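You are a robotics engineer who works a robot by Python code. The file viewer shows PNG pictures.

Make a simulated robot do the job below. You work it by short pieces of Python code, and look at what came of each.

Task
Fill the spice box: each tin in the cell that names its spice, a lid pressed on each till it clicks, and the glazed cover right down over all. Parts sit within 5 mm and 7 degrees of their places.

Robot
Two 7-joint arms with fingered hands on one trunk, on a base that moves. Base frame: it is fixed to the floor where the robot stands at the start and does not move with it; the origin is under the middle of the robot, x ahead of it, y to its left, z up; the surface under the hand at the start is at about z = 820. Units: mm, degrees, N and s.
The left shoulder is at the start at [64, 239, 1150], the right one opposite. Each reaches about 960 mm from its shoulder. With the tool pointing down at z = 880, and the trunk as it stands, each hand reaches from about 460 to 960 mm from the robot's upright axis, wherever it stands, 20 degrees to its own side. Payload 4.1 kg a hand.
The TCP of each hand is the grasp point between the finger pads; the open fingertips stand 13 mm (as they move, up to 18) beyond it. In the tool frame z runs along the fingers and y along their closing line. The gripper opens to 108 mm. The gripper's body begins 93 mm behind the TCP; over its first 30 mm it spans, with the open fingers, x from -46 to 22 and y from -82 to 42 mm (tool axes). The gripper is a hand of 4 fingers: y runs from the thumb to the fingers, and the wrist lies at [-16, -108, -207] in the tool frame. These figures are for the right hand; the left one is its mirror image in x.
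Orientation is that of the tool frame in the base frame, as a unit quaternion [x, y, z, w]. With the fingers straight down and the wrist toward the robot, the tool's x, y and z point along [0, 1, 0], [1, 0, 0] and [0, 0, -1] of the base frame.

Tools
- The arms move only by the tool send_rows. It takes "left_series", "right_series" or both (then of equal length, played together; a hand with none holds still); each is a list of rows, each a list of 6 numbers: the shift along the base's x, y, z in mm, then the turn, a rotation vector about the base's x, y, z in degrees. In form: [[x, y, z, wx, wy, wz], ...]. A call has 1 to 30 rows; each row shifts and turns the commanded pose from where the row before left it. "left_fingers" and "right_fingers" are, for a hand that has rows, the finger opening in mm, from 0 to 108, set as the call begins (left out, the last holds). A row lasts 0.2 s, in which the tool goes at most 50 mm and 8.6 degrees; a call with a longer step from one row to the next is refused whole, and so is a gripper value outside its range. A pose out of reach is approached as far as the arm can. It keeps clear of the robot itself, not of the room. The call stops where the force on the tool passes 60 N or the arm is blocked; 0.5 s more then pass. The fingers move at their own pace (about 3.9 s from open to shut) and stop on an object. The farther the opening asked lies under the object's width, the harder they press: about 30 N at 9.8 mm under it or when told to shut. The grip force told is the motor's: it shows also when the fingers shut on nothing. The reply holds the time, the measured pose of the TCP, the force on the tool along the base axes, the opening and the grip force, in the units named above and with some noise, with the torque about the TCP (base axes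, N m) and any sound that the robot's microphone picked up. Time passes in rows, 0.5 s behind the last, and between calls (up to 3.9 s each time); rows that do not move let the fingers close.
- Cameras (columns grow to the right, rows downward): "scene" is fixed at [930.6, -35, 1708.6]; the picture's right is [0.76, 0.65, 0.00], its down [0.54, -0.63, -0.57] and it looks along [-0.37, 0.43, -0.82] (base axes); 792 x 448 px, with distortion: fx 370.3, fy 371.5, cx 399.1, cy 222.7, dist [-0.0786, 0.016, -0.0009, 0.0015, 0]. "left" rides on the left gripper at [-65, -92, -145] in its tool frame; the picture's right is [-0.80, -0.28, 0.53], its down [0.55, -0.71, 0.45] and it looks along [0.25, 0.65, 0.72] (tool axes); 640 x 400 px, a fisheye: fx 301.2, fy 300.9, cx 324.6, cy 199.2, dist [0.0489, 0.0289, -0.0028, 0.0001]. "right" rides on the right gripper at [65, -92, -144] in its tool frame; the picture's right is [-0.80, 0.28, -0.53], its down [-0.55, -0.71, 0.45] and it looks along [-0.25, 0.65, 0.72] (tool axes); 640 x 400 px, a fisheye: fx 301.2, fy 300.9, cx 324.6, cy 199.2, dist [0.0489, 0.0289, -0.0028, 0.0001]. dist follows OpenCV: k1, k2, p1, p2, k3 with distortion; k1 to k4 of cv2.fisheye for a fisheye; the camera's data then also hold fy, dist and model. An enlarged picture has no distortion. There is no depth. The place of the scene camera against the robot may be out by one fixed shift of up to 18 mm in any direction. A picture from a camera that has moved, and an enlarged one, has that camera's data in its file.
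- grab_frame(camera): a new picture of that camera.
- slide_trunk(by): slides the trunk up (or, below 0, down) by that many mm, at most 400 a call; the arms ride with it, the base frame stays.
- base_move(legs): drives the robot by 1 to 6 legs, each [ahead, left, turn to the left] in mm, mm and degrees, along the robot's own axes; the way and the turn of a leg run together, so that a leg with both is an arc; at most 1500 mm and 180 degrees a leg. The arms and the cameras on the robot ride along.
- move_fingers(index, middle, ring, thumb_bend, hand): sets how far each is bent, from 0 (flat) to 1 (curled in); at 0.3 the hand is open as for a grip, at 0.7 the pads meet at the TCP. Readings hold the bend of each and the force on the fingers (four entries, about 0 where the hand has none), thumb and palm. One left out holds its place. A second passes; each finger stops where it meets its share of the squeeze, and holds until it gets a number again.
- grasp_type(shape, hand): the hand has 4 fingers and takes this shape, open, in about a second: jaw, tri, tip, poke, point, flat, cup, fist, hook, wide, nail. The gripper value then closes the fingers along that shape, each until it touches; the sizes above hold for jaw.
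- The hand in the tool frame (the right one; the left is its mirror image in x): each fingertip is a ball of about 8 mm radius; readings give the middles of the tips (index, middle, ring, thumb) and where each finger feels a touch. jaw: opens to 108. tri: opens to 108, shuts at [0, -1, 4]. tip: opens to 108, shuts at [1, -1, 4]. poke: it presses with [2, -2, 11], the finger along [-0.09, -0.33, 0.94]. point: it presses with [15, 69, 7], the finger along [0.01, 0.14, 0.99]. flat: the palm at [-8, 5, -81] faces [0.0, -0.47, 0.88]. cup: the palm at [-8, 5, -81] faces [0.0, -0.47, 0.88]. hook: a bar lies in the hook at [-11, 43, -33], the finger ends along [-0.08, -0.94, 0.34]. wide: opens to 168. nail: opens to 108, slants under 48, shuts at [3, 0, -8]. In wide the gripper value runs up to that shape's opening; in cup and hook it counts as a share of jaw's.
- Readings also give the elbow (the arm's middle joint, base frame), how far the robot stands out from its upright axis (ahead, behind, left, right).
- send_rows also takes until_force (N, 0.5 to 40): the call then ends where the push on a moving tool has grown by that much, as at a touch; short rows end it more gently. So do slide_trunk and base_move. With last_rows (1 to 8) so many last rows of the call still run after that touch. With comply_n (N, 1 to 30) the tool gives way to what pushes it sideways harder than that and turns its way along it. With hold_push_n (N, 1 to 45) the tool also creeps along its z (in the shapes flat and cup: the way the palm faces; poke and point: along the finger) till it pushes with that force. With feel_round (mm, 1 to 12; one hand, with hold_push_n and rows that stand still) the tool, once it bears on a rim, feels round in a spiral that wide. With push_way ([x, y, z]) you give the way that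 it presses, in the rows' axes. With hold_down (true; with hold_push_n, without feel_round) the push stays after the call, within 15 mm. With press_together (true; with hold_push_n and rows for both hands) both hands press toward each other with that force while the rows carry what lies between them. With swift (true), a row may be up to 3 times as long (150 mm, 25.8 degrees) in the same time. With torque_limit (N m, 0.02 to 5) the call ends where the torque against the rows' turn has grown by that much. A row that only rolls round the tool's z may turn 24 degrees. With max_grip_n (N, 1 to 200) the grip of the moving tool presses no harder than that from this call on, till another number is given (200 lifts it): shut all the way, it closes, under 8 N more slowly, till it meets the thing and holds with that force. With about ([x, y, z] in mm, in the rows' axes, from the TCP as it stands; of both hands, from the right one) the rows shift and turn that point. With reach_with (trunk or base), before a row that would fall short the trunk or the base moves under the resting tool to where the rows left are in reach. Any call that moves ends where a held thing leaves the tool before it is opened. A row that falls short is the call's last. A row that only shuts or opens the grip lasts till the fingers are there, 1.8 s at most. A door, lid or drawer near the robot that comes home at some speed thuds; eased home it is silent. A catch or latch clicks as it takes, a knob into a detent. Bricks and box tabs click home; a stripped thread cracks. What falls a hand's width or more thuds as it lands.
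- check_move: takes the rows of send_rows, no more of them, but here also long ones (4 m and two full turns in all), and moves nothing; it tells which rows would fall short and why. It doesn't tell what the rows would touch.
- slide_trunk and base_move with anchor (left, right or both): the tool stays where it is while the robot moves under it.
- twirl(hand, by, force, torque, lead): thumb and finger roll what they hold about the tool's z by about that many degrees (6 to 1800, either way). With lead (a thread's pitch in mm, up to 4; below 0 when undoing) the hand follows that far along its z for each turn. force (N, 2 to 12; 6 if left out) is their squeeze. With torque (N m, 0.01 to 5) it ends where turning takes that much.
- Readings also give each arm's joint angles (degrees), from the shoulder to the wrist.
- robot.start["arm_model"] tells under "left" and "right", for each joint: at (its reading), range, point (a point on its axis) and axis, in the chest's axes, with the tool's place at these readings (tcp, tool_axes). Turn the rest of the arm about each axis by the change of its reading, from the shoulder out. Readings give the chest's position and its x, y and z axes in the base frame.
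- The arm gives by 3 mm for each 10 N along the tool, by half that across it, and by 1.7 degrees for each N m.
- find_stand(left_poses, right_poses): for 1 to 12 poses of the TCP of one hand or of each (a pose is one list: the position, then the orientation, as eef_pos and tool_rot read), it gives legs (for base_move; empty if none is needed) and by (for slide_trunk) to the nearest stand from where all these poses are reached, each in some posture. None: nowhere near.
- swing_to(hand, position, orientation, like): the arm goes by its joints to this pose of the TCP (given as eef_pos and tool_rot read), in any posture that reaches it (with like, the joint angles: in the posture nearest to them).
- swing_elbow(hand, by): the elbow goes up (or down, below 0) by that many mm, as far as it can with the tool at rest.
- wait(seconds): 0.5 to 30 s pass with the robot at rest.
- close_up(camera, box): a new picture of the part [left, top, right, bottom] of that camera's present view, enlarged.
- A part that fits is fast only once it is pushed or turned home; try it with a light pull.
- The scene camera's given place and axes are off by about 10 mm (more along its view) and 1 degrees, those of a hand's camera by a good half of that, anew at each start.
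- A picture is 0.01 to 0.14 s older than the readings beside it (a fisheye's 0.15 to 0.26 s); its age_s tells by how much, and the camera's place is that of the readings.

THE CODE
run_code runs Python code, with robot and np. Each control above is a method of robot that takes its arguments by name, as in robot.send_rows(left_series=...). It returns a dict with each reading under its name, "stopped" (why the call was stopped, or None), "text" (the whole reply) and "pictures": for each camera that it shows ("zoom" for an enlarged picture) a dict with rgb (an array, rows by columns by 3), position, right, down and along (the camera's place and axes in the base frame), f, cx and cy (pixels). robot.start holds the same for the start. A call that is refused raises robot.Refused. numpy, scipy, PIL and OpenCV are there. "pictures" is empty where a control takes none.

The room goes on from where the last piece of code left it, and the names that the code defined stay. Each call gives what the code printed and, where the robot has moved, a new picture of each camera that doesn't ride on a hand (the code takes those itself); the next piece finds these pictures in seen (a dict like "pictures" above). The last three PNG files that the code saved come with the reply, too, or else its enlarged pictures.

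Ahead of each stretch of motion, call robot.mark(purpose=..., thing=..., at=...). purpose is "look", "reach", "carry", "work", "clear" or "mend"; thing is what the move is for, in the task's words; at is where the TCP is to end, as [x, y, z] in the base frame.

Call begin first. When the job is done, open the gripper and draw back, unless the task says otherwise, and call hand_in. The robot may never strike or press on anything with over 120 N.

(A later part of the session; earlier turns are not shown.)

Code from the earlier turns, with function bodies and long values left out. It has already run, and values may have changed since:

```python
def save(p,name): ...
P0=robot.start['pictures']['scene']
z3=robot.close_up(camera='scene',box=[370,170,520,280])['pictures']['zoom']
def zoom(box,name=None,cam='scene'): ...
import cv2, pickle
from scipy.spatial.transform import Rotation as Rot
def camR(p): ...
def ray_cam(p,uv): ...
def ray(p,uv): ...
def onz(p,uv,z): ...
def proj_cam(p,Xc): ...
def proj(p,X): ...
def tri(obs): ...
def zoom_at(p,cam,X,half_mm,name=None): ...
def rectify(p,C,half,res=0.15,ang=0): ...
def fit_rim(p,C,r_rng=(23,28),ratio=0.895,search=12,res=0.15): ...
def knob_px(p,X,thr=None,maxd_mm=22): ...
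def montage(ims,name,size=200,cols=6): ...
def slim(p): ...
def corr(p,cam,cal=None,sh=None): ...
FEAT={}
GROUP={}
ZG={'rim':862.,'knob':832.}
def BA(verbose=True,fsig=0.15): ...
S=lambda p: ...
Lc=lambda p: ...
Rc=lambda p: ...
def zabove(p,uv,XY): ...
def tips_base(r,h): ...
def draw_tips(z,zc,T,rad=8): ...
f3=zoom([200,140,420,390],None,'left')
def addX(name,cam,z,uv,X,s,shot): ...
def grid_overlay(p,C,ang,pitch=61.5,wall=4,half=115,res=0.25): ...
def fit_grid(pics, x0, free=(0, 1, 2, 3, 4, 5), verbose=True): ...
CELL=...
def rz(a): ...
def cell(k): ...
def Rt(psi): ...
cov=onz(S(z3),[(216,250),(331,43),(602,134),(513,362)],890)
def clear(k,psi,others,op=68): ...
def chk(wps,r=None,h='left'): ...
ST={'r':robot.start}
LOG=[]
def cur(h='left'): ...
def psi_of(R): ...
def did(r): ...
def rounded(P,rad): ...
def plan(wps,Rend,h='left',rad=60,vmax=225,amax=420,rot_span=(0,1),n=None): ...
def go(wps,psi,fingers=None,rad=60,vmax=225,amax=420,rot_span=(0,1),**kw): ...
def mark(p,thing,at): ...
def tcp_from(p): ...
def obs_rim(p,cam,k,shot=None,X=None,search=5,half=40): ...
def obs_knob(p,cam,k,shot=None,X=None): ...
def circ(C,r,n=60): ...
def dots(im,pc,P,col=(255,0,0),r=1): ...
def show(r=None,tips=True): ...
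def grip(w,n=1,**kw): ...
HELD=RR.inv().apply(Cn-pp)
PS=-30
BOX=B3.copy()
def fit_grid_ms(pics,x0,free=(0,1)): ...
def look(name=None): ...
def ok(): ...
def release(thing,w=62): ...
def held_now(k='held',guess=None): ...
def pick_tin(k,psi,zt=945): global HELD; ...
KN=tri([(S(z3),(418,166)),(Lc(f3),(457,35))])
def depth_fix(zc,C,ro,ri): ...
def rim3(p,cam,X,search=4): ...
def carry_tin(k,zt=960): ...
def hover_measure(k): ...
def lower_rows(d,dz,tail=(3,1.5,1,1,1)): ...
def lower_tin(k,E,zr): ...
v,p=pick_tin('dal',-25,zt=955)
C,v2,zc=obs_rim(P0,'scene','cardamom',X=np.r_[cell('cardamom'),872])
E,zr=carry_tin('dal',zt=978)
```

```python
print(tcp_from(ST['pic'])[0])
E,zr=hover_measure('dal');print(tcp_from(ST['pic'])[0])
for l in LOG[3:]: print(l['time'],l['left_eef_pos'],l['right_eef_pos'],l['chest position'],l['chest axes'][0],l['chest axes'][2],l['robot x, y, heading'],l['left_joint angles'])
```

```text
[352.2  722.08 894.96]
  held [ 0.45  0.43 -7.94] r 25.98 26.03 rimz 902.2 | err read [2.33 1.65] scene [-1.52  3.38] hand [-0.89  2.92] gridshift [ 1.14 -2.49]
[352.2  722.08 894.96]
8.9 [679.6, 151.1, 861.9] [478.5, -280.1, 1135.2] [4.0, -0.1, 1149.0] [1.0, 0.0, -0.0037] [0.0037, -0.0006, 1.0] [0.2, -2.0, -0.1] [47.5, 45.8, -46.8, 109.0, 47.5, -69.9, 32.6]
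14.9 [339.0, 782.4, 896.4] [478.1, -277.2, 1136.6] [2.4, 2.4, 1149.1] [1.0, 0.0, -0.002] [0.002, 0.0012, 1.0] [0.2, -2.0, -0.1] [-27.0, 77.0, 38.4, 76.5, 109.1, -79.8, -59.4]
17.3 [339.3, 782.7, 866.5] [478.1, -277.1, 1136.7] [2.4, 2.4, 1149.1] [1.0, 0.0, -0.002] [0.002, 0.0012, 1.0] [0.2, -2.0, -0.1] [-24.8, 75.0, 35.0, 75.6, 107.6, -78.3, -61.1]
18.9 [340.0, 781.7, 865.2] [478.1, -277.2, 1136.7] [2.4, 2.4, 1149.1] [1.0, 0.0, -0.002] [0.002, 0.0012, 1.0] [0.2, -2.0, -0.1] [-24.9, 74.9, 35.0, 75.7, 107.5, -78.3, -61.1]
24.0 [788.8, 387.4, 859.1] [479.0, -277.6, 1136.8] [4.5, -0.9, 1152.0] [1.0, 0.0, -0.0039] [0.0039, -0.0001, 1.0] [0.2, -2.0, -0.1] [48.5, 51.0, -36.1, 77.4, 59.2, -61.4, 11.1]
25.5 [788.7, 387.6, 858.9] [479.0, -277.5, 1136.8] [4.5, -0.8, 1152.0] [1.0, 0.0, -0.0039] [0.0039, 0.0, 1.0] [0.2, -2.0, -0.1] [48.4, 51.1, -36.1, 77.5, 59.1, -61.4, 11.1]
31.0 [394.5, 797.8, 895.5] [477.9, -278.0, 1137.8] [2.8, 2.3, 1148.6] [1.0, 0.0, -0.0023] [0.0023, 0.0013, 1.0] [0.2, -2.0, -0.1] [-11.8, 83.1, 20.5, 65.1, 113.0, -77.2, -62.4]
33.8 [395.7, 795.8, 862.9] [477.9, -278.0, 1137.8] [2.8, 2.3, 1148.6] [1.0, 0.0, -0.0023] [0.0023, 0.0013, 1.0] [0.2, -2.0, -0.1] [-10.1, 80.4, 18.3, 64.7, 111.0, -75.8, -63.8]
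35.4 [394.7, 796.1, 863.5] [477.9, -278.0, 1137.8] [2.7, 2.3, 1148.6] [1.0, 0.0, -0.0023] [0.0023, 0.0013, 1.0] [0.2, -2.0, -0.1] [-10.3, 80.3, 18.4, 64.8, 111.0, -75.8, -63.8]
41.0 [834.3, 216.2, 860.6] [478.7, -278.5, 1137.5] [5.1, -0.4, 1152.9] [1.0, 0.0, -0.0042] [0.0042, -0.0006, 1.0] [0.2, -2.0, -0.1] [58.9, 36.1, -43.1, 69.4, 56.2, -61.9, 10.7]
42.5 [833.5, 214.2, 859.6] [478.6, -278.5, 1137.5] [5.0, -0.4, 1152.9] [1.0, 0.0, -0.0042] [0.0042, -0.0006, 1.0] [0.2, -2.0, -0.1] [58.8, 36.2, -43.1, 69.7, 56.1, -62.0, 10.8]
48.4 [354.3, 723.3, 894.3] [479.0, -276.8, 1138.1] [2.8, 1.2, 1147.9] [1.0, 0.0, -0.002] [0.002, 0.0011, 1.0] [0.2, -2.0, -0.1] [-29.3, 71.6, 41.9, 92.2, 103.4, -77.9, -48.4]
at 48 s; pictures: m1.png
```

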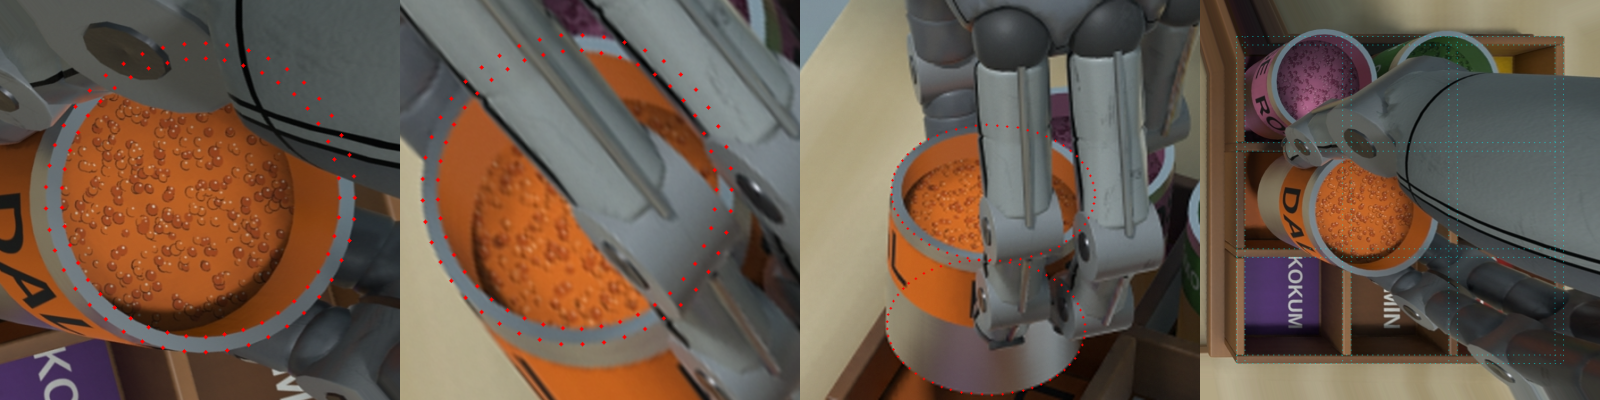

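```python
def hover_measure(k):
    p=look();pc,Rc_=tcp_from(p);pp,RR=cur()
    C1,ro,ri,s,v1,zc1=rim3(p,'left',pc+Rc_.apply(HELD));C1=depth_fix(zc1,C1,ro,ri);H=Rc_.inv().apply(C1-pc)
    Xr=pp+RR.apply(H)
    zb=Lc(zoom_at(Lc(p),'left',BOX[:3],110));B,sb=fit_grid_ms([zb],BOX+[.8,-2,0,0,0,0],(0,1))
    Xh=C1-np.r_[B[:2]-BOX[:2],0];Xh[2]=(Xh[2]+Xr[2])/2
    C2,ro2,ri2,s2,v2,zc2=rim3(P0,'scene',Xh)
    e_read=Xr[:2]-cell(k);e_scene=C2[:2]-cell(k);e_hand=Xh[:2]-cell(k)
    print('  held',H,'r',round(ro,2),round(ro2,2),'rimz',round(Xr[2],1),round(C1[2],1),'| err read',e_read,'scene',e_scene,'hand',e_hand,'gridshift',B[:2]-BOX[:2])
    im=np.asarray(zc2['rgb']).astype(np.uint8).copy();dots(im,zc2,circ(C2-[0,0,45],26.1));dots(im,zc2,circ(C2,26.1))
    montage([v1,v2,im[:,172:619],grid_overlay(zb,B[:3],B[3],B[4],B[5])],'m1.png',300,4)
    return np.array([e_hand,e_scene,e_hand]),Xh[2]
lower_tin('dal',np.array([[-0.9,2.7]]),902.7)
release('dal tin')
v,p=pick_tin('salt',-30,zt=935)
C,v2,zc=obs_rim(P0,'scene','dal',X=np.r_[cell('dal'),872])
E,zr=carry_tin('salt',zt=958)
```

```text
t 51.4 pos [355.  720.4 864.4] psi -30.4 tilt [0.36 0.07] F [-0.2, -0.3, 1.0] w 43.8 grip 10.0 stop stopped in row 11 (left hand): the force on the tool changed by as much as was asked; the commanded pose now lies on the row's line, as far along as the tool got
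   extra {'left_touch': [[-9.0, 24.2, 4.3], [7.5, 23.2, 4.0], None, [0.8, -25.7, 2.9]], 'stopped in row 11 (left hand)': "the force on the tool changed by as much as was asked; the commanded pose now lies on the row's line, as far along as the tool got"}
  rim z now 872.8000000000001
t 52.8 pos [355.  720.6 863.9] psi -30.4 tilt [0.26 0.01] F [0.0, 0.4, -0.9] w 61.9 grip 0.1 stop None
   extra {'left_mean force': [0.12, -0.02, 0.49], 'right_mean force': [-0.08, -0.08, 0.27]}
t 57.4 pos [570.2 257.  862.8] psi -30.0 tilt [-0.26 -0.02] F [0.3, 0.8, 0.4] w 62.1 grip 0.1 stop None
  err [-0.69 -0.22  1.3 ]
t 58.9 pos [570.2 257.  862.8] psi -30.0 tilt [-0.26 -0.02] F [0.1, 0.3, -0.2] w 44.1 grip 9.8 stop None
   tips [[-9.0, 28.8, 3.8], [9.5, 29.5, 4.1], [27.2, -7.1, -64.7], [3.2, -31.7, 3.0]] ff [4.1, 5.6, 0.0, 0.0, 9.3, 0.0]
   extra {'left_mean force': [0.13, 0.0, 0.34], 'left_touch': [[-7.6, 23.2, 4.5], [8.3, 24.9, 3.9], None, [2.1, -25.6, 2.6]], 'right_mean force': [-0.02, -0.16, 0.02]}
  rim left salt [571.54 256.82 868.26] d [1.92 1.45] r 26.15 23.58 s 6.5
  held [ 2.21  0.94 -5.37]
  rim scene dal [352.95 720.54 872.  ] d [ 0.42 -1.28] r 26.10 23.49 s 10.4
t 63.8 pos [409.4 736.8 897.1] psi -30.0 tilt [-0.04 -0.16] F [0.4, -0.1, -1.3] w 43.8 grip 10.0 stop None
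   tips [[-9.0, 28.8, 3.8], [9.5, 29.5, 4.1], [26.9, -5.3, -71.2], [3.2, -31.7, 3.0]] ff [3.8, 5.3, 0.0, 0.0, 8.9, 0.0]
   extra {'left_touch': [[-7.9, 23.6, 4.6], [8.2, 24.1, 3.6], None, [2.6, -26.9, 2.9]]}
  held [ 2.12  0.52 -5.5 ] r 26.12 26.04 rimz 902.6 902.2 | err read [-0.6   0.56] scene [-1.62  1.63] hand [-0.47  0.48] gridshift [ 0.35 -1.17]
at 64 s; pictures: scene, m1.png
```

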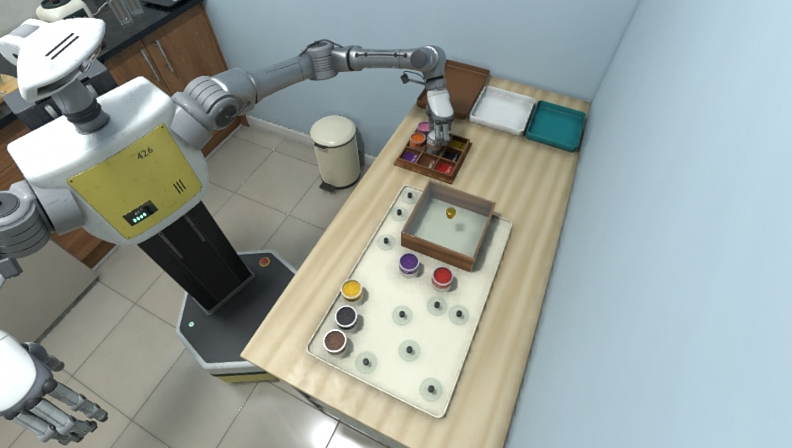

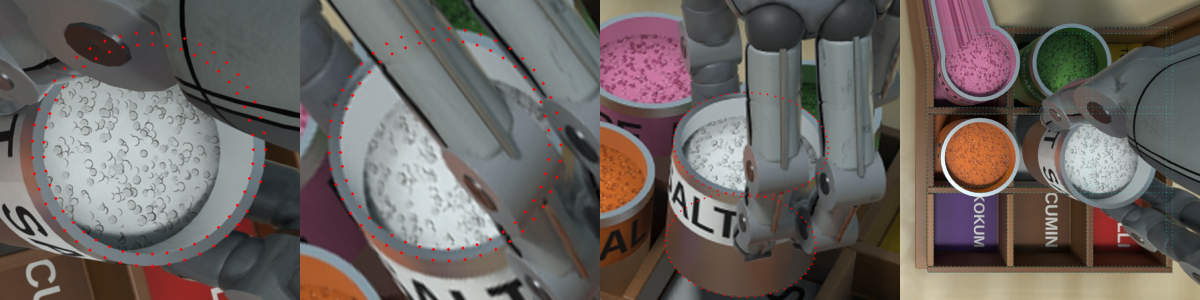

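```python
lower_tin('salt',E,zr)
release('salt tin',61)
v,p=pick_tin('turmeric',-5,zt=935)
C,v2,zc=obs_rim(P0,'scene','salt',X=np.r_[cell('salt'),872])
E,zr=carry_tin('turmeric',zt=958)
```

```text
t 66.7 pos [410.9 736.3 866.4] psi -30.0 tilt [-0.2  -0.11] F [0.5, 0.0, 1.9] w 43.4 grip 9.6 stop stopped in row 11 (left hand): the force on the tool changed by as much as was asked; the commanded pose now lies on the row's line, as far along as the tool got
   extra {'left_touch': [[-8.4, 23.3, 3.7], [7.4, 24.3, 5.3], None, [1.8, -27.1, 3.2]], 'stopped in row 11 (left hand)': "the force on the tool changed by as much as was asked; the commanded pose now lies on the row's line, as far along as the tool got"}
  rim z now 871.7201297517609
t 68.0 pos [410.  734.7 865.3] psi -30.0 tilt [-0.14 -0.21] F [-0.3, 0.8, 0.3] w 61.6 grip 0.0 stop None
   extra {'left_mean force': [0.18, 0.05, 0.84], 'right_mean force': [-0.08, -0.21, 0.1]}
t 73.0 pos [565.  188.9 861.8] psi -4.9 tilt [-0.24  0.09] F [-0.4, 0.4, -0.3] w 61.5 grip 0.1 stop None
  err [-0.29 -0.35  0.3 ]
t 74.5 pos [565.2 188.7 861.7] psi -4.9 tilt [-0.08  0.08] F [0.8, 0.3, 0.3] w 43.7 grip 10.4 stop None
   tips [[-9.4, 28.1, 4.0], [9.1, 28.3, 3.1], [26.7, -7.6, -63.7], [2.9, -33.4, 3.3]] ff [4.2, 5.7, 0.1, 0.0, 9.4, 0.0]
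   extra {'left_mean force': [0.08, -0.07, -0.27], 'left_touch': [[-8.3, 23.2, 4.2], [8.1, 22.9, 3.6], None, [2.0, -27.2, 3.2]], 'right_mean force': [0.19, 0.15, 0.15]}
  rim left turmeric [566.31 188.22 867.12] d [-0.28  1.27] r 25.99 23.39 s 7.0
  held [ 1.24 -0.38 -6.46]
  rim scene salt [410.21 737.39 872.  ] d [-1.3  -0.44] r 26.11 23.52 s 9.7
t 79.9 pos [454.2 813.7 898.1] psi -29.7 tilt [-0.02  0.26] F [-0.4, -0.1, 0.2] w 42.6 grip 9.8 stop None
   tips [[-10.3, 28.6, 4.5], [9.1, 28.3, 3.1], [26.7, -4.4, -71.0], [2.9, -33.4, 3.3]] ff [4.0, 5.4, 0.0, 0.0, 9.5, 0.0]
   extra {'left_touch': [[-9.2, 22.0, 4.1], [7.5, 22.5, 4.8], None, [1.5, -28.1, 2.5]]}
  held [ 1.27 -0.22 -5.43] r 25.9 26.06 rimz 903.5 903.7 | err read [0.16 2.06] scene [-1.87  2.1 ] hand [-1.36  2.7 ] gridshift [ 1.  -2.4]
at 80 s; pictures: scene, m1.png
```

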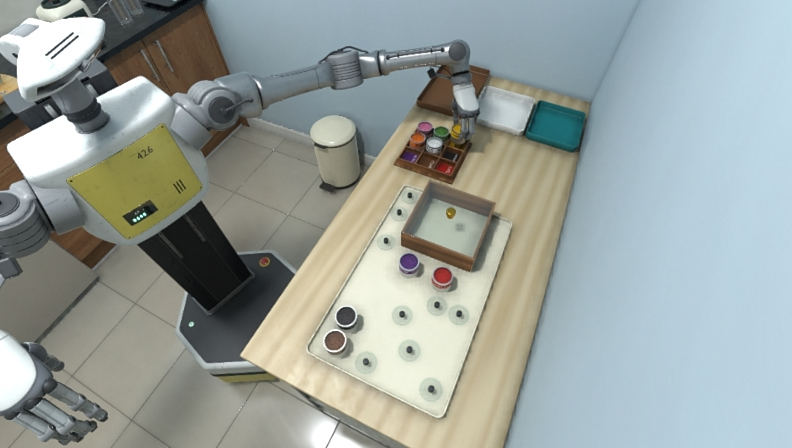

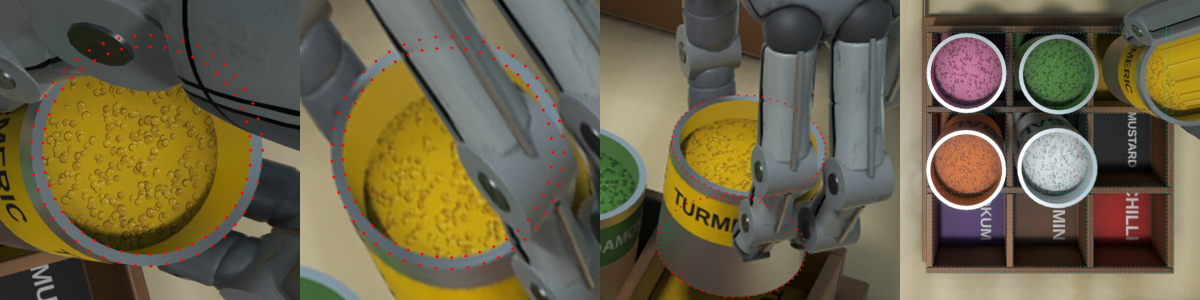

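```python
ZG['boxrim']=872.
for k in CELL: FEAT['b_'+k]=np.r_[cell(k),872.];GROUP['b_'+k]='boxrim'
p=look()
for k in ('rose','cardamom','dal','salt'):
    obs_rim(p,'left','b_'+k,'left3');obs_rim(P0,'scene','b_'+k,'scene0')
BIAS=np.array([0.9,-1.5])
def carry_tin(k,zt=960):
    pp,_=cur();c=cell(k)-Rt(PS).apply(HELD)[:2]+BIAS;zh=903+HELD[2]
    mark('carry',k+' tin',[c[0],c[1],872+HELD[2]])
    go([[pp[0],pp[1],zt],[c[0],c[1],zt],[c[0],c[1],zh]],PS,rad=[(min(55,zt-915),90),(90,min(45,zt-920))],rot_span=(.15,.85));show();ok()
    return hover_measure(k)
lower_tin('turmeric',E,zr)
release('turmeric tin')
v,p=pick_tin('kokum',-10,zt=950)
C,v2,zc=obs_rim(P0,'scene','turmeric',X=np.r_[cell('turmeric'),872])
E,zr=carry_tin('kokum',zt=965)
```

```text
rim left b_rose [336.87 779.48 872.  ] d [ 0.35 -1.32] r 26.39 23.73 s 19.0
  rim scene b_rose [336.51 781.91 872.  ] d [-0.01  1.11] r 26.07 23.49 s 8.3
  rim left b_cardamom [396.01 794.69 872.  ] d [ 0.51 -2.13] r 26.37 23.73 s 17.3
  rim scene b_cardamom [395.1  796.87 872.  ] d [-0.4   0.06] r 26.10 23.50 s 10.1
  rim left b_dal [353.47 717.51 872.  ] d [ 0.95 -4.31] r 26.38 23.72 s 20.1
  rim scene b_dal [352.95 720.55 872.  ] d [ 0.42 -1.27] r 26.10 23.49 s 10.4
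  rim left b_salt [411.27 734.59 872.  ] d [-0.24 -3.24] r 26.37 23.74 s 16.8
  rim scene b_salt [410.22 737.4  872.  ] d [-1.29 -0.44] r 26.11 23.54 s 9.7
t 82.8 pos [457.1 809.8 865.8] psi -29.7 tilt [-0.02  0.26] F [-0.1, -0.2, 0.0] w 42.6 grip 10.3 stop stopped in row 11 (left hand): the force on the tool changed by as much as was asked; the commanded pose now lies on the row's line, as far along as the tool got
   extra {'left_touch': [[-8.5, 22.0, 4.6], [9.1, 21.7, 3.5], None, [2.2, -28.6, 3.4]], 'stopped in row 11 (left hand)': "the force on the tool changed by as much as was asked; the commanded pose now lies on the row's line, as far along as the tool got"}
  rim z now 871.3386298374552
t 84.3 pos [456.6 809.7 865.3] psi -29.7 tilt [-0.02  0.26] F [0.0, 0.1, 0.1] w 62.4 grip 0.1 stop None
   extra {'left_mean force': [-0.08, 0.04, 0.1], 'right_mean force': [0.03, 0.01, 0.07]}
t 89.1 pos [627.8 342.5 859.1] psi -10.1 tilt [ 0.13 -0.34] F [0.1, -0.3, -0.2] w 62.9 grip 0.1 stop None
  err [ 1.69  1.68 -2.4 ]
t 90.8 pos [627.3 342.5 859.4] psi -10.2 tilt [ 0.13 -0.34] F [-0.3, -0.4, 0.1] w 44.2 grip 9.5 stop None
   tips [[-10.4, 28.8, 3.5], [9.0, 29.6, 3.8], [26.7, -6.5, -67.2], [2.7, -32.1, 2.5]] ff [5.1, 4.6, 0.0, 0.0, 9.6, 0.0]
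   extra {'left_mean force': [0.03, 0.13, -0.03], 'left_touch': [[-8.8, 24.4, 4.0], [8.5, 23.8, 4.5], None, [1.6, -26.1, 3.6]], 'right_mean force': [0.0, 0.23, -0.01]}
  rim left kokum [626.64 340.04 867.99] d [ 0.44 -0.78] r 25.87 23.32 s 7.9
  held [-0.69  0.57 -8.75]
  rim scene turmeric [455.13 812.73 872.  ] d [ 0.65 -0.1 ] r 26.10 23.47 s 9.5
t 95.3 pos [367.3 659.  895.3] psi -29.9 tilt [0.45 0.13] F [-0.1, 0.6, -1.0] w 43.8 grip 10.1 stop None
   tips [[-9.3, 28.9, 3.7], [9.0, 29.6, 3.8], [26.9, -4.9, -71.1], [2.7, -32.1, 2.5]] ff [5.6, 4.9, 0.1, 0.0, 10.3, 0.0]
   extra {'left_touch': [[-9.1, 23.8, 3.8], [8.0, 22.9, 4.6], None, [2.4, -25.3, 3.3]]}
  held [-0.68  0.42 -8.09] r 25.96 26.18 rimz 903.4 903.2 | err read [-1.28 -4.66] scene [-2.45 -3.38] hand [-2.1  -3.45] gridshift [ 0.85 -0.76]
at 95 s; pictures: scene, m1.png
```

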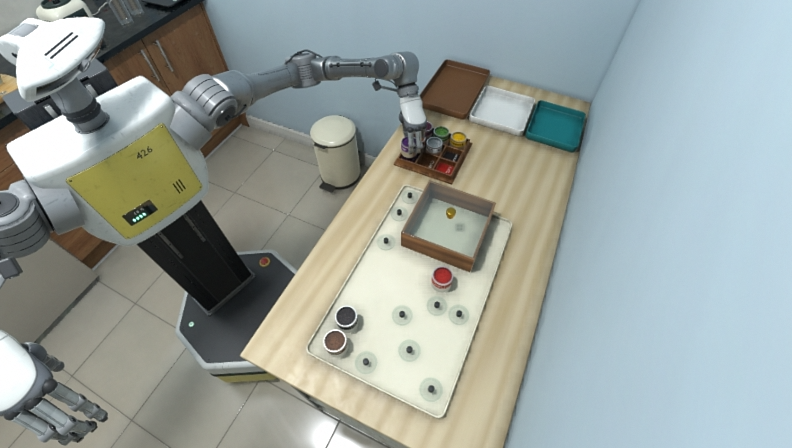

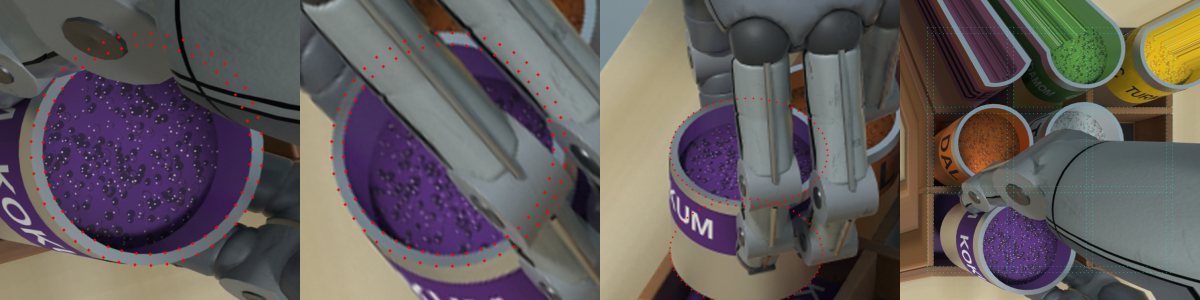

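```python
BIAS=np.array([0.7,-0.3])
def lower_rows(d,dz,tail=(3,1.5,1,1,1),first=3):
    main=dz-sum(tail)-first;n=max(1,int(np.ceil(main/4.9)))
    rows=[[0,0,-first,0,0,0]]+[[0,0,-main/n,0,0,0] for i in range(n)]+[[0,0,-t,0,0,0] for t in tail]
    rows[0][0],rows[0][1]=d[0]*.75,d[1]*.75;rows[1][0],rows[1][1]=d[0]*.25,d[1]*.25
    return [[round(float(a),3) for a in r] for r in rows]
def set_pos(P,R=None):
    r=dict(ST['r']);r['left_eef_pos']=[float(a) for a in P]
    if R is not None: r['left_tool_rot']=list(R.as_quat())
    ST['r']=r
def blendR(Rs): return Rot.from_quat([r.as_quat() for r in Rs]).mean()
def pick_tin(k,psi,zt=945):
    global HELD
    pp,_=cur();T=FEAT[k];g=np.r_[T[:2]-Rt(psi).apply([0,0,0])[:2],861.]
    mark('reach',k+' tin',g)
    go([[pp[0],pp[1],zt],[g[0],g[1],zt],g],psi,rad=[(55,80),(80,50)],rot_span=(.1,.85));show(tips=False);ok()
    e=cur()[0]-g;print('  err',e)
    if np.abs(e).max()>4: raise RuntimeError('off')
    grip(0,max_grip_n=10);show();ok()
    HELD,C,v,p=held_now(k,[0,0,cur()[0][2]-0.3-T[2]]);print('  held',HELD,'cam tcp',tcp_from(p)[0])
    set_pos((cur()[0]+tcp_from(p)[0]+g)/3,blendR([cur()[1],tcp_from(p)[1],Rt(psi),Rt(psi)]))
    return v,p
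def settle_est():
    p=look();set_pos((cur()[0]+tcp_from(p)[0])/2,blendR([cur()[1],tcp_from(p)[1],Rt(PS),Rt(PS)]))
lower_tin('kokum',E,zr)
release('kokum tin');settle_est()
v,p=pick_tin('mustard',0,zt=935)
C,v2,zc=obs_rim(P0,'scene','kokum',X=np.r_[cell('kokum'),872])
E,zr=carry_tin('mustard',zt=960)
```

```text
t 98.1 pos [370.8 665.  864.7] psi -29.9 tilt [0.45 0.13] F [-0.7, 1.0, 0.8] w 43.8 grip 9.7 stop stopped in row 11 (left hand): the force on the tool changed by as much as was asked; the commanded pose now lies on the row's line, as far along as the tool got
   extra {'left_touch': [[-9.3, 23.7, 4.1], [7.9, 23.2, 4.1], None, [2.8, -25.9, 3.1]], 'stopped in row 11 (left hand)': "the force on the tool changed by as much as was asked; the commanded pose now lies on the row's line, as far along as the tool got"}
  rim z now 872.671482508342
t 99.8 pos [370.9 665.1 864.3] psi -29.9 tilt [0.45 0.13] F [0.1, 0.4, -0.1] w 61.4 grip 0.0 stop None
   extra {'left_mean force': [-0.02, -0.01, 0.54], 'right_mean force': [-0.18, 0.14, -0.14]}
t 104.7 pos [605.2 128.  862.4] psi 0.0 tilt [0.   0.16] F [0.4, 0.1, 0.4] w 61.4 grip 0.0 stop None
  err [-0.03 -0.8   1.4 ]
t 106.2 pos [605.2 128.1 862.2] psi 0.0 tilt [0.   0.16] F [0.6, 0.0, -0.7] w 46.0 grip 10.1 stop None
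   tips [[-10.1, 29.1, 4.6], [9.1, 30.7, 4.0], [26.7, -7.5, -64.0], [2.6, -32.3, 2.9]] ff [4.1, 4.6, 0.0, 0.0, 8.6, 0.0]
   extra {'left_mean force': [0.0, 0.27, 0.07], 'left_touch': [[-7.9, 24.0, 4.0], [9.2, 25.5, 4.4], None, [3.3, -25.7, 2.5]], 'right_mean force': [0.04, -0.03, 0.02]}
  rim left mustard [607.62 131.7  866.5 ] d [1.81 3.76] r 26.39 23.78 s 8.7
  held [ 3.76  1.8  -5.65] cam tcp [605.81 127.95 860.85]
  rim scene kokum [369.01 665.07 872.  ] d [0.47 2.23] r 26.11 23.48 s 11.4
t 111.6 pos [467.9 752.3 895.8] psi -29.7 tilt [0. 0.] F [-0.2, -0.1, -1.0] w 44.8 grip 10.4 stop None
   tips [[-10.5, 27.8, 4.0], [9.8, 30.8, 3.9], [27.1, -4.2, -70.5], [2.6, -32.3, 2.9]] ff [4.0, 4.7, 0.1, 0.0, 8.9, 0.0]
   extra {'left_touch': [[-7.9, 23.5, 4.6], [9.0, 25.0, 4.8], None, [4.1, -25.4, 2.7]]}
  held [ 3.07  0.83 -6.88] r 26.34 26.1 rimz 902.7 902.2 | err read [-0.36  0.71] scene [-1.42  2.3 ] hand [-1.2   2.08] gridshift [ 1.   -1.35]
at 112 s; pictures: scene, m1.png
```

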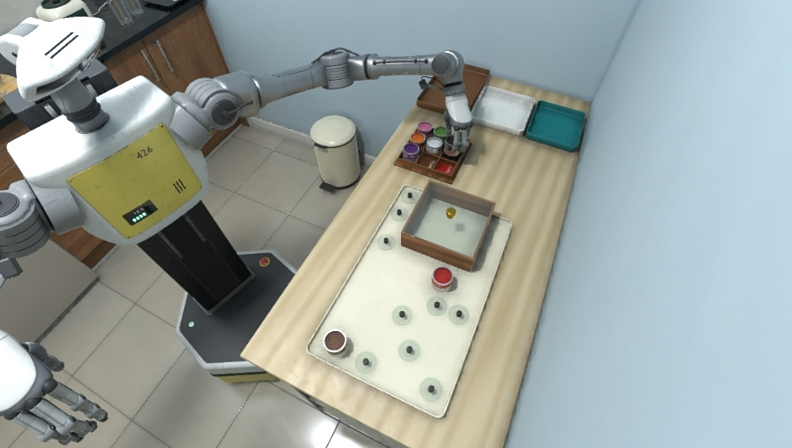

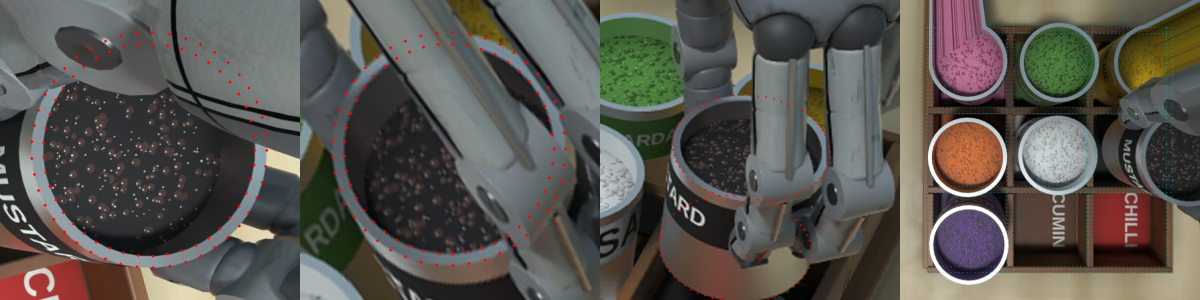

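```python
p=look()
for k in ('kokum','dal','salt'): obs_rim(p,'left','b_'+k,'left4')
obs_rim(P0,'scene','b_kokum','scene0')
lower_tin('mustard',E*0.8,zr)
release('mustard tin',61);settle_est()
v,p=pick_tin('cumin',-30,zt=935)
C,v2,zc=obs_rim(P0,'scene','b_mustard','scene0');obs_rim(P0,'scene','b_turmeric','scene0')
E,zr=carry_tin('cumin',zt=958)
```

```text
rim left b_kokum [370.09 663.19 872.  ] d [1.55 0.35] r 26.14 23.51 s 19.8
  rim left b_dal [354.06 718.7  872.  ] d [ 1.53 -3.12] r 26.14 23.49 s 20.0
  rim left b_salt [411.29 735.6  872.  ] d [-0.22 -2.23] r 26.12 23.53 s 13.9
  rim scene b_kokum [369.01 665.07 872.  ] d [0.47 2.24] r 26.11 23.48 s 11.2
t 114.5 pos [469.6 750.9 864.5] psi -29.7 tilt [0. 0.] F [-0.6, -0.4, 1.3] w 45.2 grip 9.8 stop stopped in row 11 (left hand): the force on the tool changed by as much as was asked; the commanded pose now lies on the row's line, as far along as the tool got
   extra {'left_touch': [[-8.3, 23.1, 3.0], [8.5, 24.7, 4.2], None, [3.1, -26.4, 3.5]], 'stopped in row 11 (left hand)': "the force on the tool changed by as much as was asked; the commanded pose now lies on the row's line, as far along as the tool got"}
  rim z now 871.1236356207455
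t 116.0 pos [468.8 750.1 863.8] psi -29.7 tilt [0. 0.] F [0.1, 0.0, 0.0] w 60.7 grip 0.0 stop None
   extra {'left_mean force': [0.17, -0.05, 0.67], 'right_mean force': [0.24, -0.05, 0.05]}
t 121.6 pos [626.9  71.1 861.4] psi -30.3 tilt [0.04 0.16] F [0.8, 0.2, -0.9] w 60.7 grip 0.0 stop None
  err [-0.18  1.28  0.4 ]
t 123.1 pos [627.1  70.7 861.1] psi -30.3 tilt [0.04 0.16] F [0.3, -0.2, 0.0] w 45.0 grip 9.6 stop None
   tips [[-10.0, 30.1, 3.9], [8.8, 30.1, 4.6], [27.1, -7.0, -65.7], [3.4, -30.5, 3.2]] ff [4.9, 5.1, 0.0, 0.0, 9.8, 0.0]
   extra {'left_mean force': [-0.06, 0.07, 0.03], 'left_touch': [[-7.1, 24.9, 4.1], [7.3, 24.9, 4.4], None, [1.6, -24.7, 1.3]], 'right_mean force': [0.14, 0.03, 0.02]}
  rim left cumin [627.52  69.71 869.49] d [ 1.64 -0.2 ] r 25.88 23.32 s 8.1
  held [ 0.65  1.52 -6.76] cam tcp [625.89  69.93 862.73]
  rim scene b_mustard [469.6  753.15 872.  ] d [-0.9 -0.7] r 26.11 23.48 s 12.6
  rim scene b_turmeric [455.14 812.73 872.  ] d [ 0.65 -0.1 ] r 26.10 23.47 s 9.6
t 128.3 pos [428.1 681.5 896.5] psi -30.3 tilt [0.04 0.16] F [1.3, 0.2, -0.6] w 44.7 grip 9.7 stop None
   tips [[-10.0, 30.1, 3.9], [8.8, 30.1, 4.6], [28.3, -3.8, -70.9], [3.4, -30.5, 3.2]] ff [5.1, 5.0, 0.1, 0.1, 10.0, 0.1]
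   extra {'left_touch': [[-7.7, 24.7, 3.5], [7.2, 24.3, 4.0], None, [1.5, -25.7, 1.0]]}
  held [ 1.17  1.67 -5.49] r 25.85 26.16 rimz 902.0 901.3 | err read [2.6 2.8] scene [0.52 3.04] hand [1.56 3.17] gridshift [ 0.35 -2.43]
at 128 s; pictures: scene, m1.png
```

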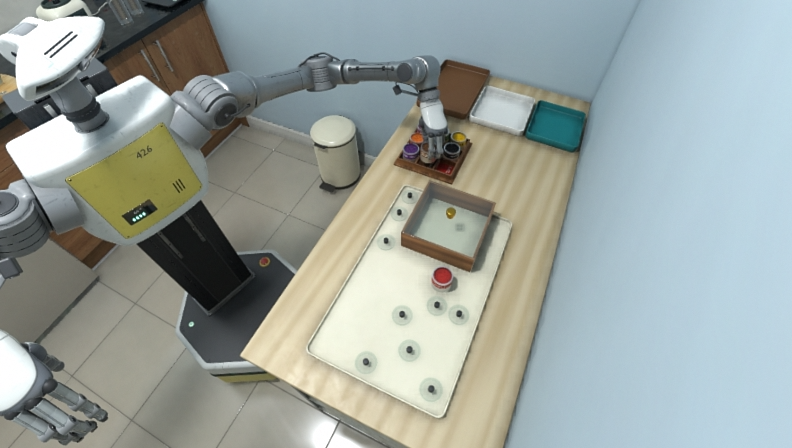

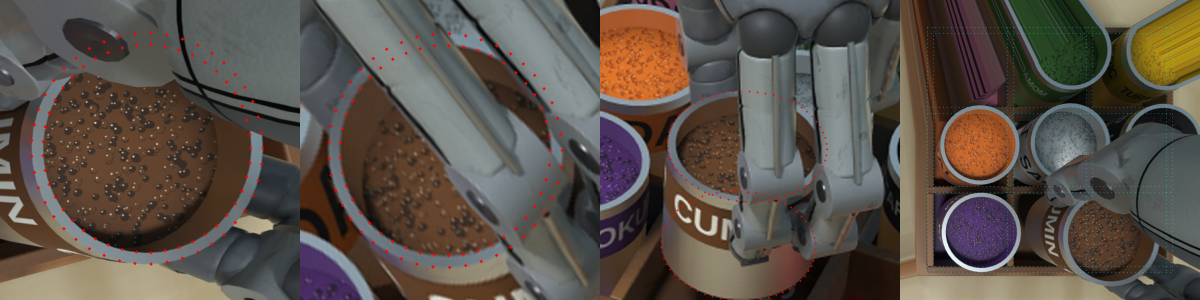

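```python
p=look()
for k in ('kokum','dal'): obs_rim(p,'left','b_'+k,'left5')
lower_tin('cumin',E*0.85,zr)
release('cumin tin',61);settle_est()
v,p=pick_tin('chilli',-15,zt=958)
C,v2,zc=obs_rim(P0,'scene','b_cumin','scene0')
for k in ('l4','l7'): obs_knob(p,'left',k,'left6')
BIAS=np.array([0.5,-1.2])
E,zr=carry_tin('chilli',zt=982)
```

```text
rim left b_kokum [369.63 662.28 872.  ] d [ 1.09 -0.55] r 26.13 23.51 s 18.3
  rim left b_dal [353.62 717.79 872.  ] d [ 1.09 -4.03] r 26.11 23.51 s 12.5
t 131.4 pos [426.9 678.3 865.9] psi -30.3 tilt [0.2  0.11] F [-0.7, 0.2, 0.7] w 44.9 grip 9.5 stop stopped in row 11 (left hand): the force on the tool changed by as much as was asked; the commanded pose now lies on the row's line, as far along as the tool got
   extra {'left_touch': [[-8.0, 24.0, 3.3], [7.1, 24.4, 4.4], None, [2.1, -26.1, 2.0]], 'stopped in row 11 (left hand)': "the force on the tool changed by as much as was asked; the commanded pose now lies on the row's line, as far along as the tool got"}
  rim z now 871.0261908796441
t 132.9 pos [426.1 679.2 865.3] psi -30.3 tilt [0.04 0.16] F [0.1, -0.8, -0.1] w 61.0 grip 0.0 stop None
   extra {'left_mean force': [0.03, -0.15, 0.67], 'right_mean force': [-0.11, 0.09, 0.24]}
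t 137.3 pos [717.7 362.  862.1] psi -15.1 tilt [-0.02 -0.16] F [0.1, -0.1, -0.1] w 61.3 grip 0.1 stop None
  err [ 0.93 -1.54  1.1 ]
t 138.8 pos [717.3 362.3 862.2] psi -15.0 tilt [-0.02 -0.16] F [0.1, 0.1, -0.3] w 44.7 grip 10.1 stop None
   tips [[-9.8, 29.6, 3.9], [8.5, 30.4, 3.6], [27.4, -6.6, -64.6], [3.1, -31.4, 2.9]] ff [4.8, 4.9, 0.0, 0.0, 9.3, 0.0]
   extra {'left_mean force': [-0.14, 0.16, 0.03], 'left_touch': [[-7.6, 23.7, 5.0], [9.6, 24.7, 4.5], None, [2.3, -25.8, 3.7]], 'right_mean force': [0.2, -0.14, 0.08]}
  rim left chilli [720.1  363.59 869.55] d [2.05 2.16] r 26.16 23.58 s 8.0
  held [ 2.62  1.43 -5.66] cam tcp [718.04 361.42 863.89]
  rim scene b_cumin [426.09 678.78 872.  ] d [-1.44 -0.08] r 26.12 23.48 s 12.3
  knob left l4 [698.64 226.63 835.47] d [ 2.62 -1.61]
  knob left l7 [768.78 169.47 835.47] d [ 3.72 -2.63]
t 143.5 pos [484.6 694.6 896.7] psi -29.7 tilt [0.1  0.06] F [-0.3, 0.3, -0.5] w 44.0 grip 9.8 stop None
   tips [[-10.4, 28.2, 3.6], [8.5, 30.4, 3.6], [27.4, -4.2, -70.1], [3.1, -31.4, 2.9]] ff [4.2, 4.9, 0.0, 0.0, 9.1, 0.0]
   extra {'left_touch': [[-7.9, 22.1, 3.5], [7.2, 23.6, 4.6], None, [2.6, -26.7, 3.5]]}
  held [ 1.97  0.61 -5.87] r 26.13 26.15 rimz 902.6 902.3 | err read [-0.41  1.14] scene [-1.54  1.27] hand [-1.55  0.88] gridshift [ 0.57 -1.56]
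at 143 s; pictures: scene, m1.png
```

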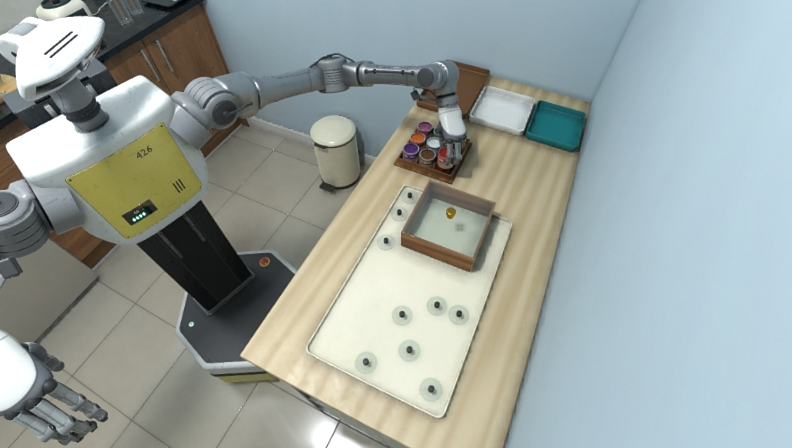

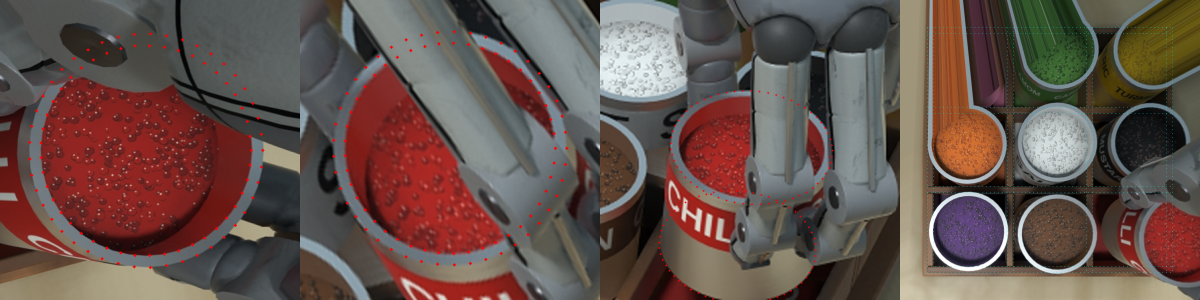

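```python
p=look()
for k in ('kokum','cumin','salt'): obs_rim(p,'left','b_'+k,'left7')
lower_tin('chilli',E*0.9,zr)
release('chilli tin',61);settle_est()
pp,_=cur();K=FEAT['l1'];g=np.r_[K[:2]-Rt(PS).apply([0.5,1.5,0])[:2],860]
mark('reach','lid',[g[0],g[1],842])
rows,Q=plan([[pp[0],pp[1],925],[g[0],g[1],925],g],Rt(PS),rad=[(40,60),(60,45)])
print(Q)
print('cover clearance',[-cv2.pointPolygonTest(cov[:,:2].astype(np.float32),tuple(map(float,FEAT[k][:2])),True) for k in ('l1','l2','l3')])
```

```text
rim left b_kokum [369.43 663.16 872.  ] d [0.89 0.32] r 26.12 23.48 s 20.3
  rim left b_cumin [426.47 676.87 872.  ] d [-1.06 -1.98] r 26.10 23.49 s 18.1
  rim left b_salt [410.6  735.48 872.  ] d [-0.92 -2.35] r 26.10 23.51 s 9.4
t 146.4 pos [487.9 692.  865.3] psi -29.7 tilt [0.1  0.06] F [0.3, 0.2, 0.6] w 44.0 grip 10.5 stop stopped in row 11 (left hand): the force on the tool changed by as much as was asked; the commanded pose now lies on the row's line, as far along as the tool got
   extra {'left_touch': [[-8.9, 23.5, 4.8], [7.5, 24.2, 4.2], None, [2.5, -26.1, 2.8]], 'stopped in row 11 (left hand)': "the force on the tool changed by as much as was asked; the commanded pose now lies on the row's line, as far along as the tool got"}
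  rim z now 871.0515711533683
t 147.8 pos [487.5 691.7 864.9] psi -29.7 tilt [0.1  0.06] F [0.0, -0.4, 0.4] w 60.6 grip 0.0 stop None
   extra {'left_mean force': [0.22, 0.13, 0.54], 'right_mean force': [0.03, -0.02, 0.12]}
[[486.76 690.77 865.32]
 [486.76 690.77 872.4 ]
 [486.68 689.99 893.56]
 [485.17 675.7  915.09]
 [481.6  641.76 924.65]
 [477.27 600.71 925.  ]
 [473.3  563.03 920.67]
 [470.9  540.25 903.39]
 [470.31 534.62 879.8 ]
 [470.31 534.62 864.96]
 [470.31 534.62 860.  ]]
cover clearance [46.15039557229526, 48.44834951662671, 42.734399476907335]
at 148 s; pictures: scene, 257_zoom.png, 258_zoom.png, 259_zoom.png
```

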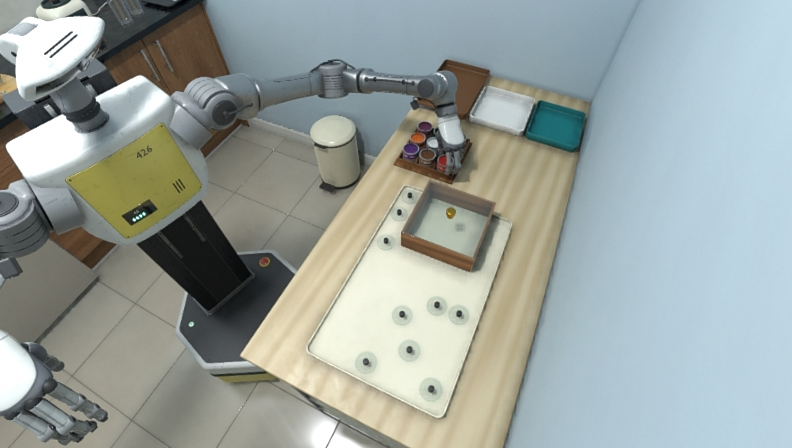

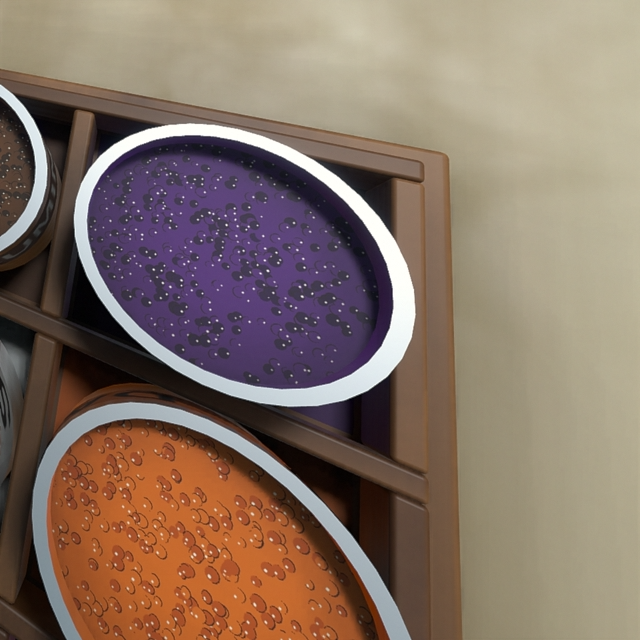

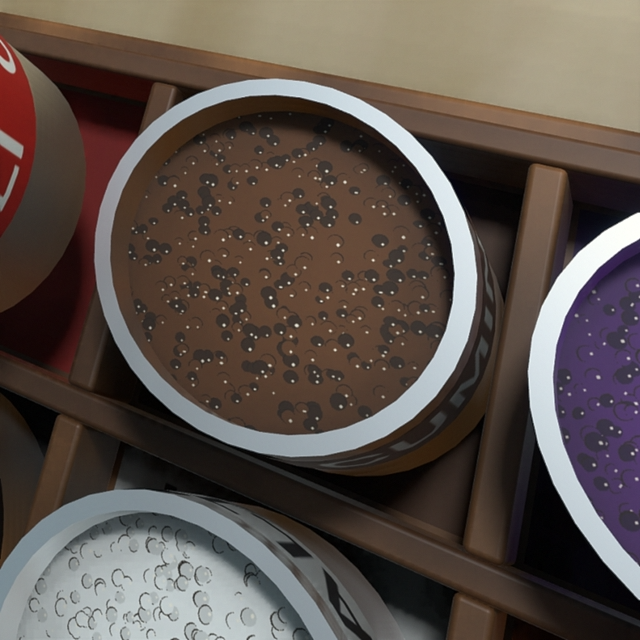

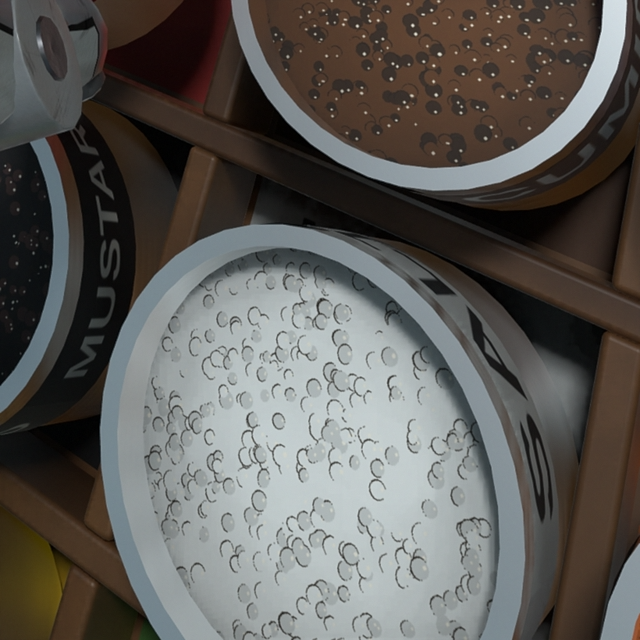

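```python
pp,_=cur();K=FEAT['l4'];g=np.r_[K[:2]-Rt(PS).apply([0.5,1.5,0])[:2],868]
mark('reach','lid',[g[0],g[1],842])
go([[pp[0],pp[1],955],[g[0],g[1],955],g],PS,fingers=54,rad=[(55,80),(80,55)]);show();ok()
p=look('L1.png');print(tcp_from(p)[0],g)
vis=[obs_knob(p,'left',k,'left8')[1] for k in ('l4','l8')]
for k in CELL:
    C,v,zc=obs_rim(P0,'scene','b_'+k,'scene0' if k=='chilli' else None);vis.append(v)
montage(vis,'m1.png',200,6)
zoom([385,108,485,183],'f8.png')
sh=BA()
```

```text
t 152.6 pos [693.3 229.6 868.2] psi -30.2 tilt [0.2  0.11] F [-0.4, 0.7, 0.6] w 53.7 grip 0.1 stop None
   tips [[-8.7, 34.2, 3.7], [9.0, 34.8, 4.1], [27.0, -8.5, -59.8], [2.6, -35.4, 3.2]] ff [0.0, 0.0, 0.0, 0.1, 0.0, 0.0]
[692.27 228.2  867.13] [694.48 228.56 868.  ]
  knob left l4 [694.62 228.98 835.47] d [-1.41  0.73]
  knob left l8 [704.59  87.52 835.47] d [-1.58  1.67]
  rim scene b_rose [336.51 781.91 872.  ] d [-0.01  1.1 ] r 26.07 23.49 s 8.4
  rim scene b_cardamom [395.1  796.87 872.  ] d [-0.4   0.06] r 26.10 23.50 s 10.3
  rim scene b_turmeric [455.14 812.73 872.  ] d [ 0.65 -0.1 ] r 26.10 23.47 s 9.6
  rim scene b_dal [352.96 720.54 872.  ] d [ 0.43 -1.28] r 26.10 23.49 s 10.6
  rim scene b_salt [410.22 737.39 872.  ] d [-1.29 -0.45] r 26.11 23.53 s 9.9
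  rim scene b_mustard [469.6  753.15 872.  ] d [-0.89 -0.7 ] r 26.11 23.48 s 12.7
  rim scene b_kokum [369.02 665.07 872.  ] d [0.48 2.24] r 26.11 23.48 s 11.5
  rim scene b_cumin [426.09 678.78 872.  ] d [-1.44 -0.07] r 26.12 23.48 s 12.4
  rim scene b_chilli [486.75 693.88 872.  ] d [ 0.24 -0.98] r 26.11 23.47 s 12.3
scene [-16.2   -3.52   8.38   1.15   0.19   0.41   0.05] sd [1.35 0.98 1.37 0.05 0.08 0.05 0.14]
left [-1.51  3.59  6.89  0.21  0.82  0.67  0.02] sd [0.41 0.45 0.68 0.07 0.07 0.06 0.11]
right [ 5.83  1.14 -5.73 -0.1  -0.1   0.32 -0.05] sd [0.77 0.75 0.97 0.1  0.11 0.09 0.13]
{'boxrim': np.float64(873.4645624220993), 'knob': np.float64(836.2437143323849), 'rim': np.float64(868.3125710686797)} {'boxrim': np.float64(0.6284897082229624), 'knob': np.float64(0.6786259220678383), 'rim': np.float64(0.6435942899801781)} 24.72747846930276
rms 0.498473260439517 [('Rt', 'right0', np.float64(3.67)), ('Li1', 'left1', np.float64(1.98)), ('sRr', 'scene0', np.float64(1.24)), ('Lr', 'left0', np.float64(1.14)), ('Lt', 'left0', np.float64(0.84)), ('Lm1', 'left1', np.float64(0.81))]
left0 [-0.06 -0.63  0.09 -0.1  -0.04  0.02]
left1 [ 0.29  0.33 -0.38  0.04  0.01 -0.01]
left2 [ 0.5  -0.65 -0.03 -0.01 -0.03 -0.01]
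left3 [ 0.18  0.01 -0.9   0.01 -0.    0.01]
left4 [-0.35 -0.1   0.42 -0.02  0.02 -0.01]
left5 [ 0.11  0.81  0.33  0.05 -0.02  0.02]
left6 [-1.41  0.27 -1.18  0.08  0.15 -0.03]
left7 [ 0.13  0.14  0.47  0.   -0.01  0.  ]
left8 [ 0.39 -0.5   0.8  -0.08 -0.07 -0.01]
right0 [-0.02 -0.06  0.07  0.01  0.   -0.01]
b_cardamom [395.44 795.08 873.46] [0.6  0.51 0.63]
b_chilli [486.82 692.44 873.46] [0.59 0.52 0.63]
b_cumin [426.33 677.32 873.46] [0.57 0.46 0.63]
b_dal [353.47 718.89 873.46] [0.56 0.47 0.63]
b_kokum [369.46 663.61 873.46] [0.55 0.45 0.63]
b_mustard [469.71 751.51 873.46] [0.6  0.56 0.63]
b_rose [337.03 780.08 873.46] [0.59 0.51 0.63]
b_salt [410.51 735.74 873.46] [0.57 0.46 0.63]
b_turmeric [455.28 810.89 873.46] [0.62 0.6  0.63]
cardamom [790.19 387.41 868.31] [0.6  0.42 0.64]
chilli [716.07 363.57 868.31] [0.55 0.39 0.64]
cumin [626.59  70.4  868.31] [0.55 0.39 0.64]
dal [832.8  215.04 868.31] [0.64 0.42 0.64]
kokum [625.5  340.37 868.31] [0.51 0.36 0.64]
l1 [471.59 533.94 836.24] [0.5  0.42 0.68]
l2 [488.67 463.84 836.24] [0.5  0.39 0.68]
l3 [523.84 364.5  836.24] [0.49 0.36 0.68]
l4 [695.43 228.52 836.24] [0.55 0.37 0.68]
l5 [746.41 303.6  836.24] [0.58 0.39 0.68]
l6 [802.25 319.73 836.24] [0.61 0.42 0.68]
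l7 [764.33 172.5  836.24] [0.61 0.4  0.68]
l8 [705.51  86.44 836.24] [0.59 0.4  0.68]
l9 [856.   135.96 836.24] [0.68 0.45 0.68]
mustard [604.78 129.26 868.31] [0.52 0.36 0.64]
rose [677.33 148.88 868.31] [0.55 0.37 0.64]
salt [570.25 256.96 868.31] [0.5  0.35 0.64]
turmeric [564.87 189.05 868.31] [0.51 0.35 0.64]
at 153 s; pictures: scene, L1.png, m1.png, f8.png
```

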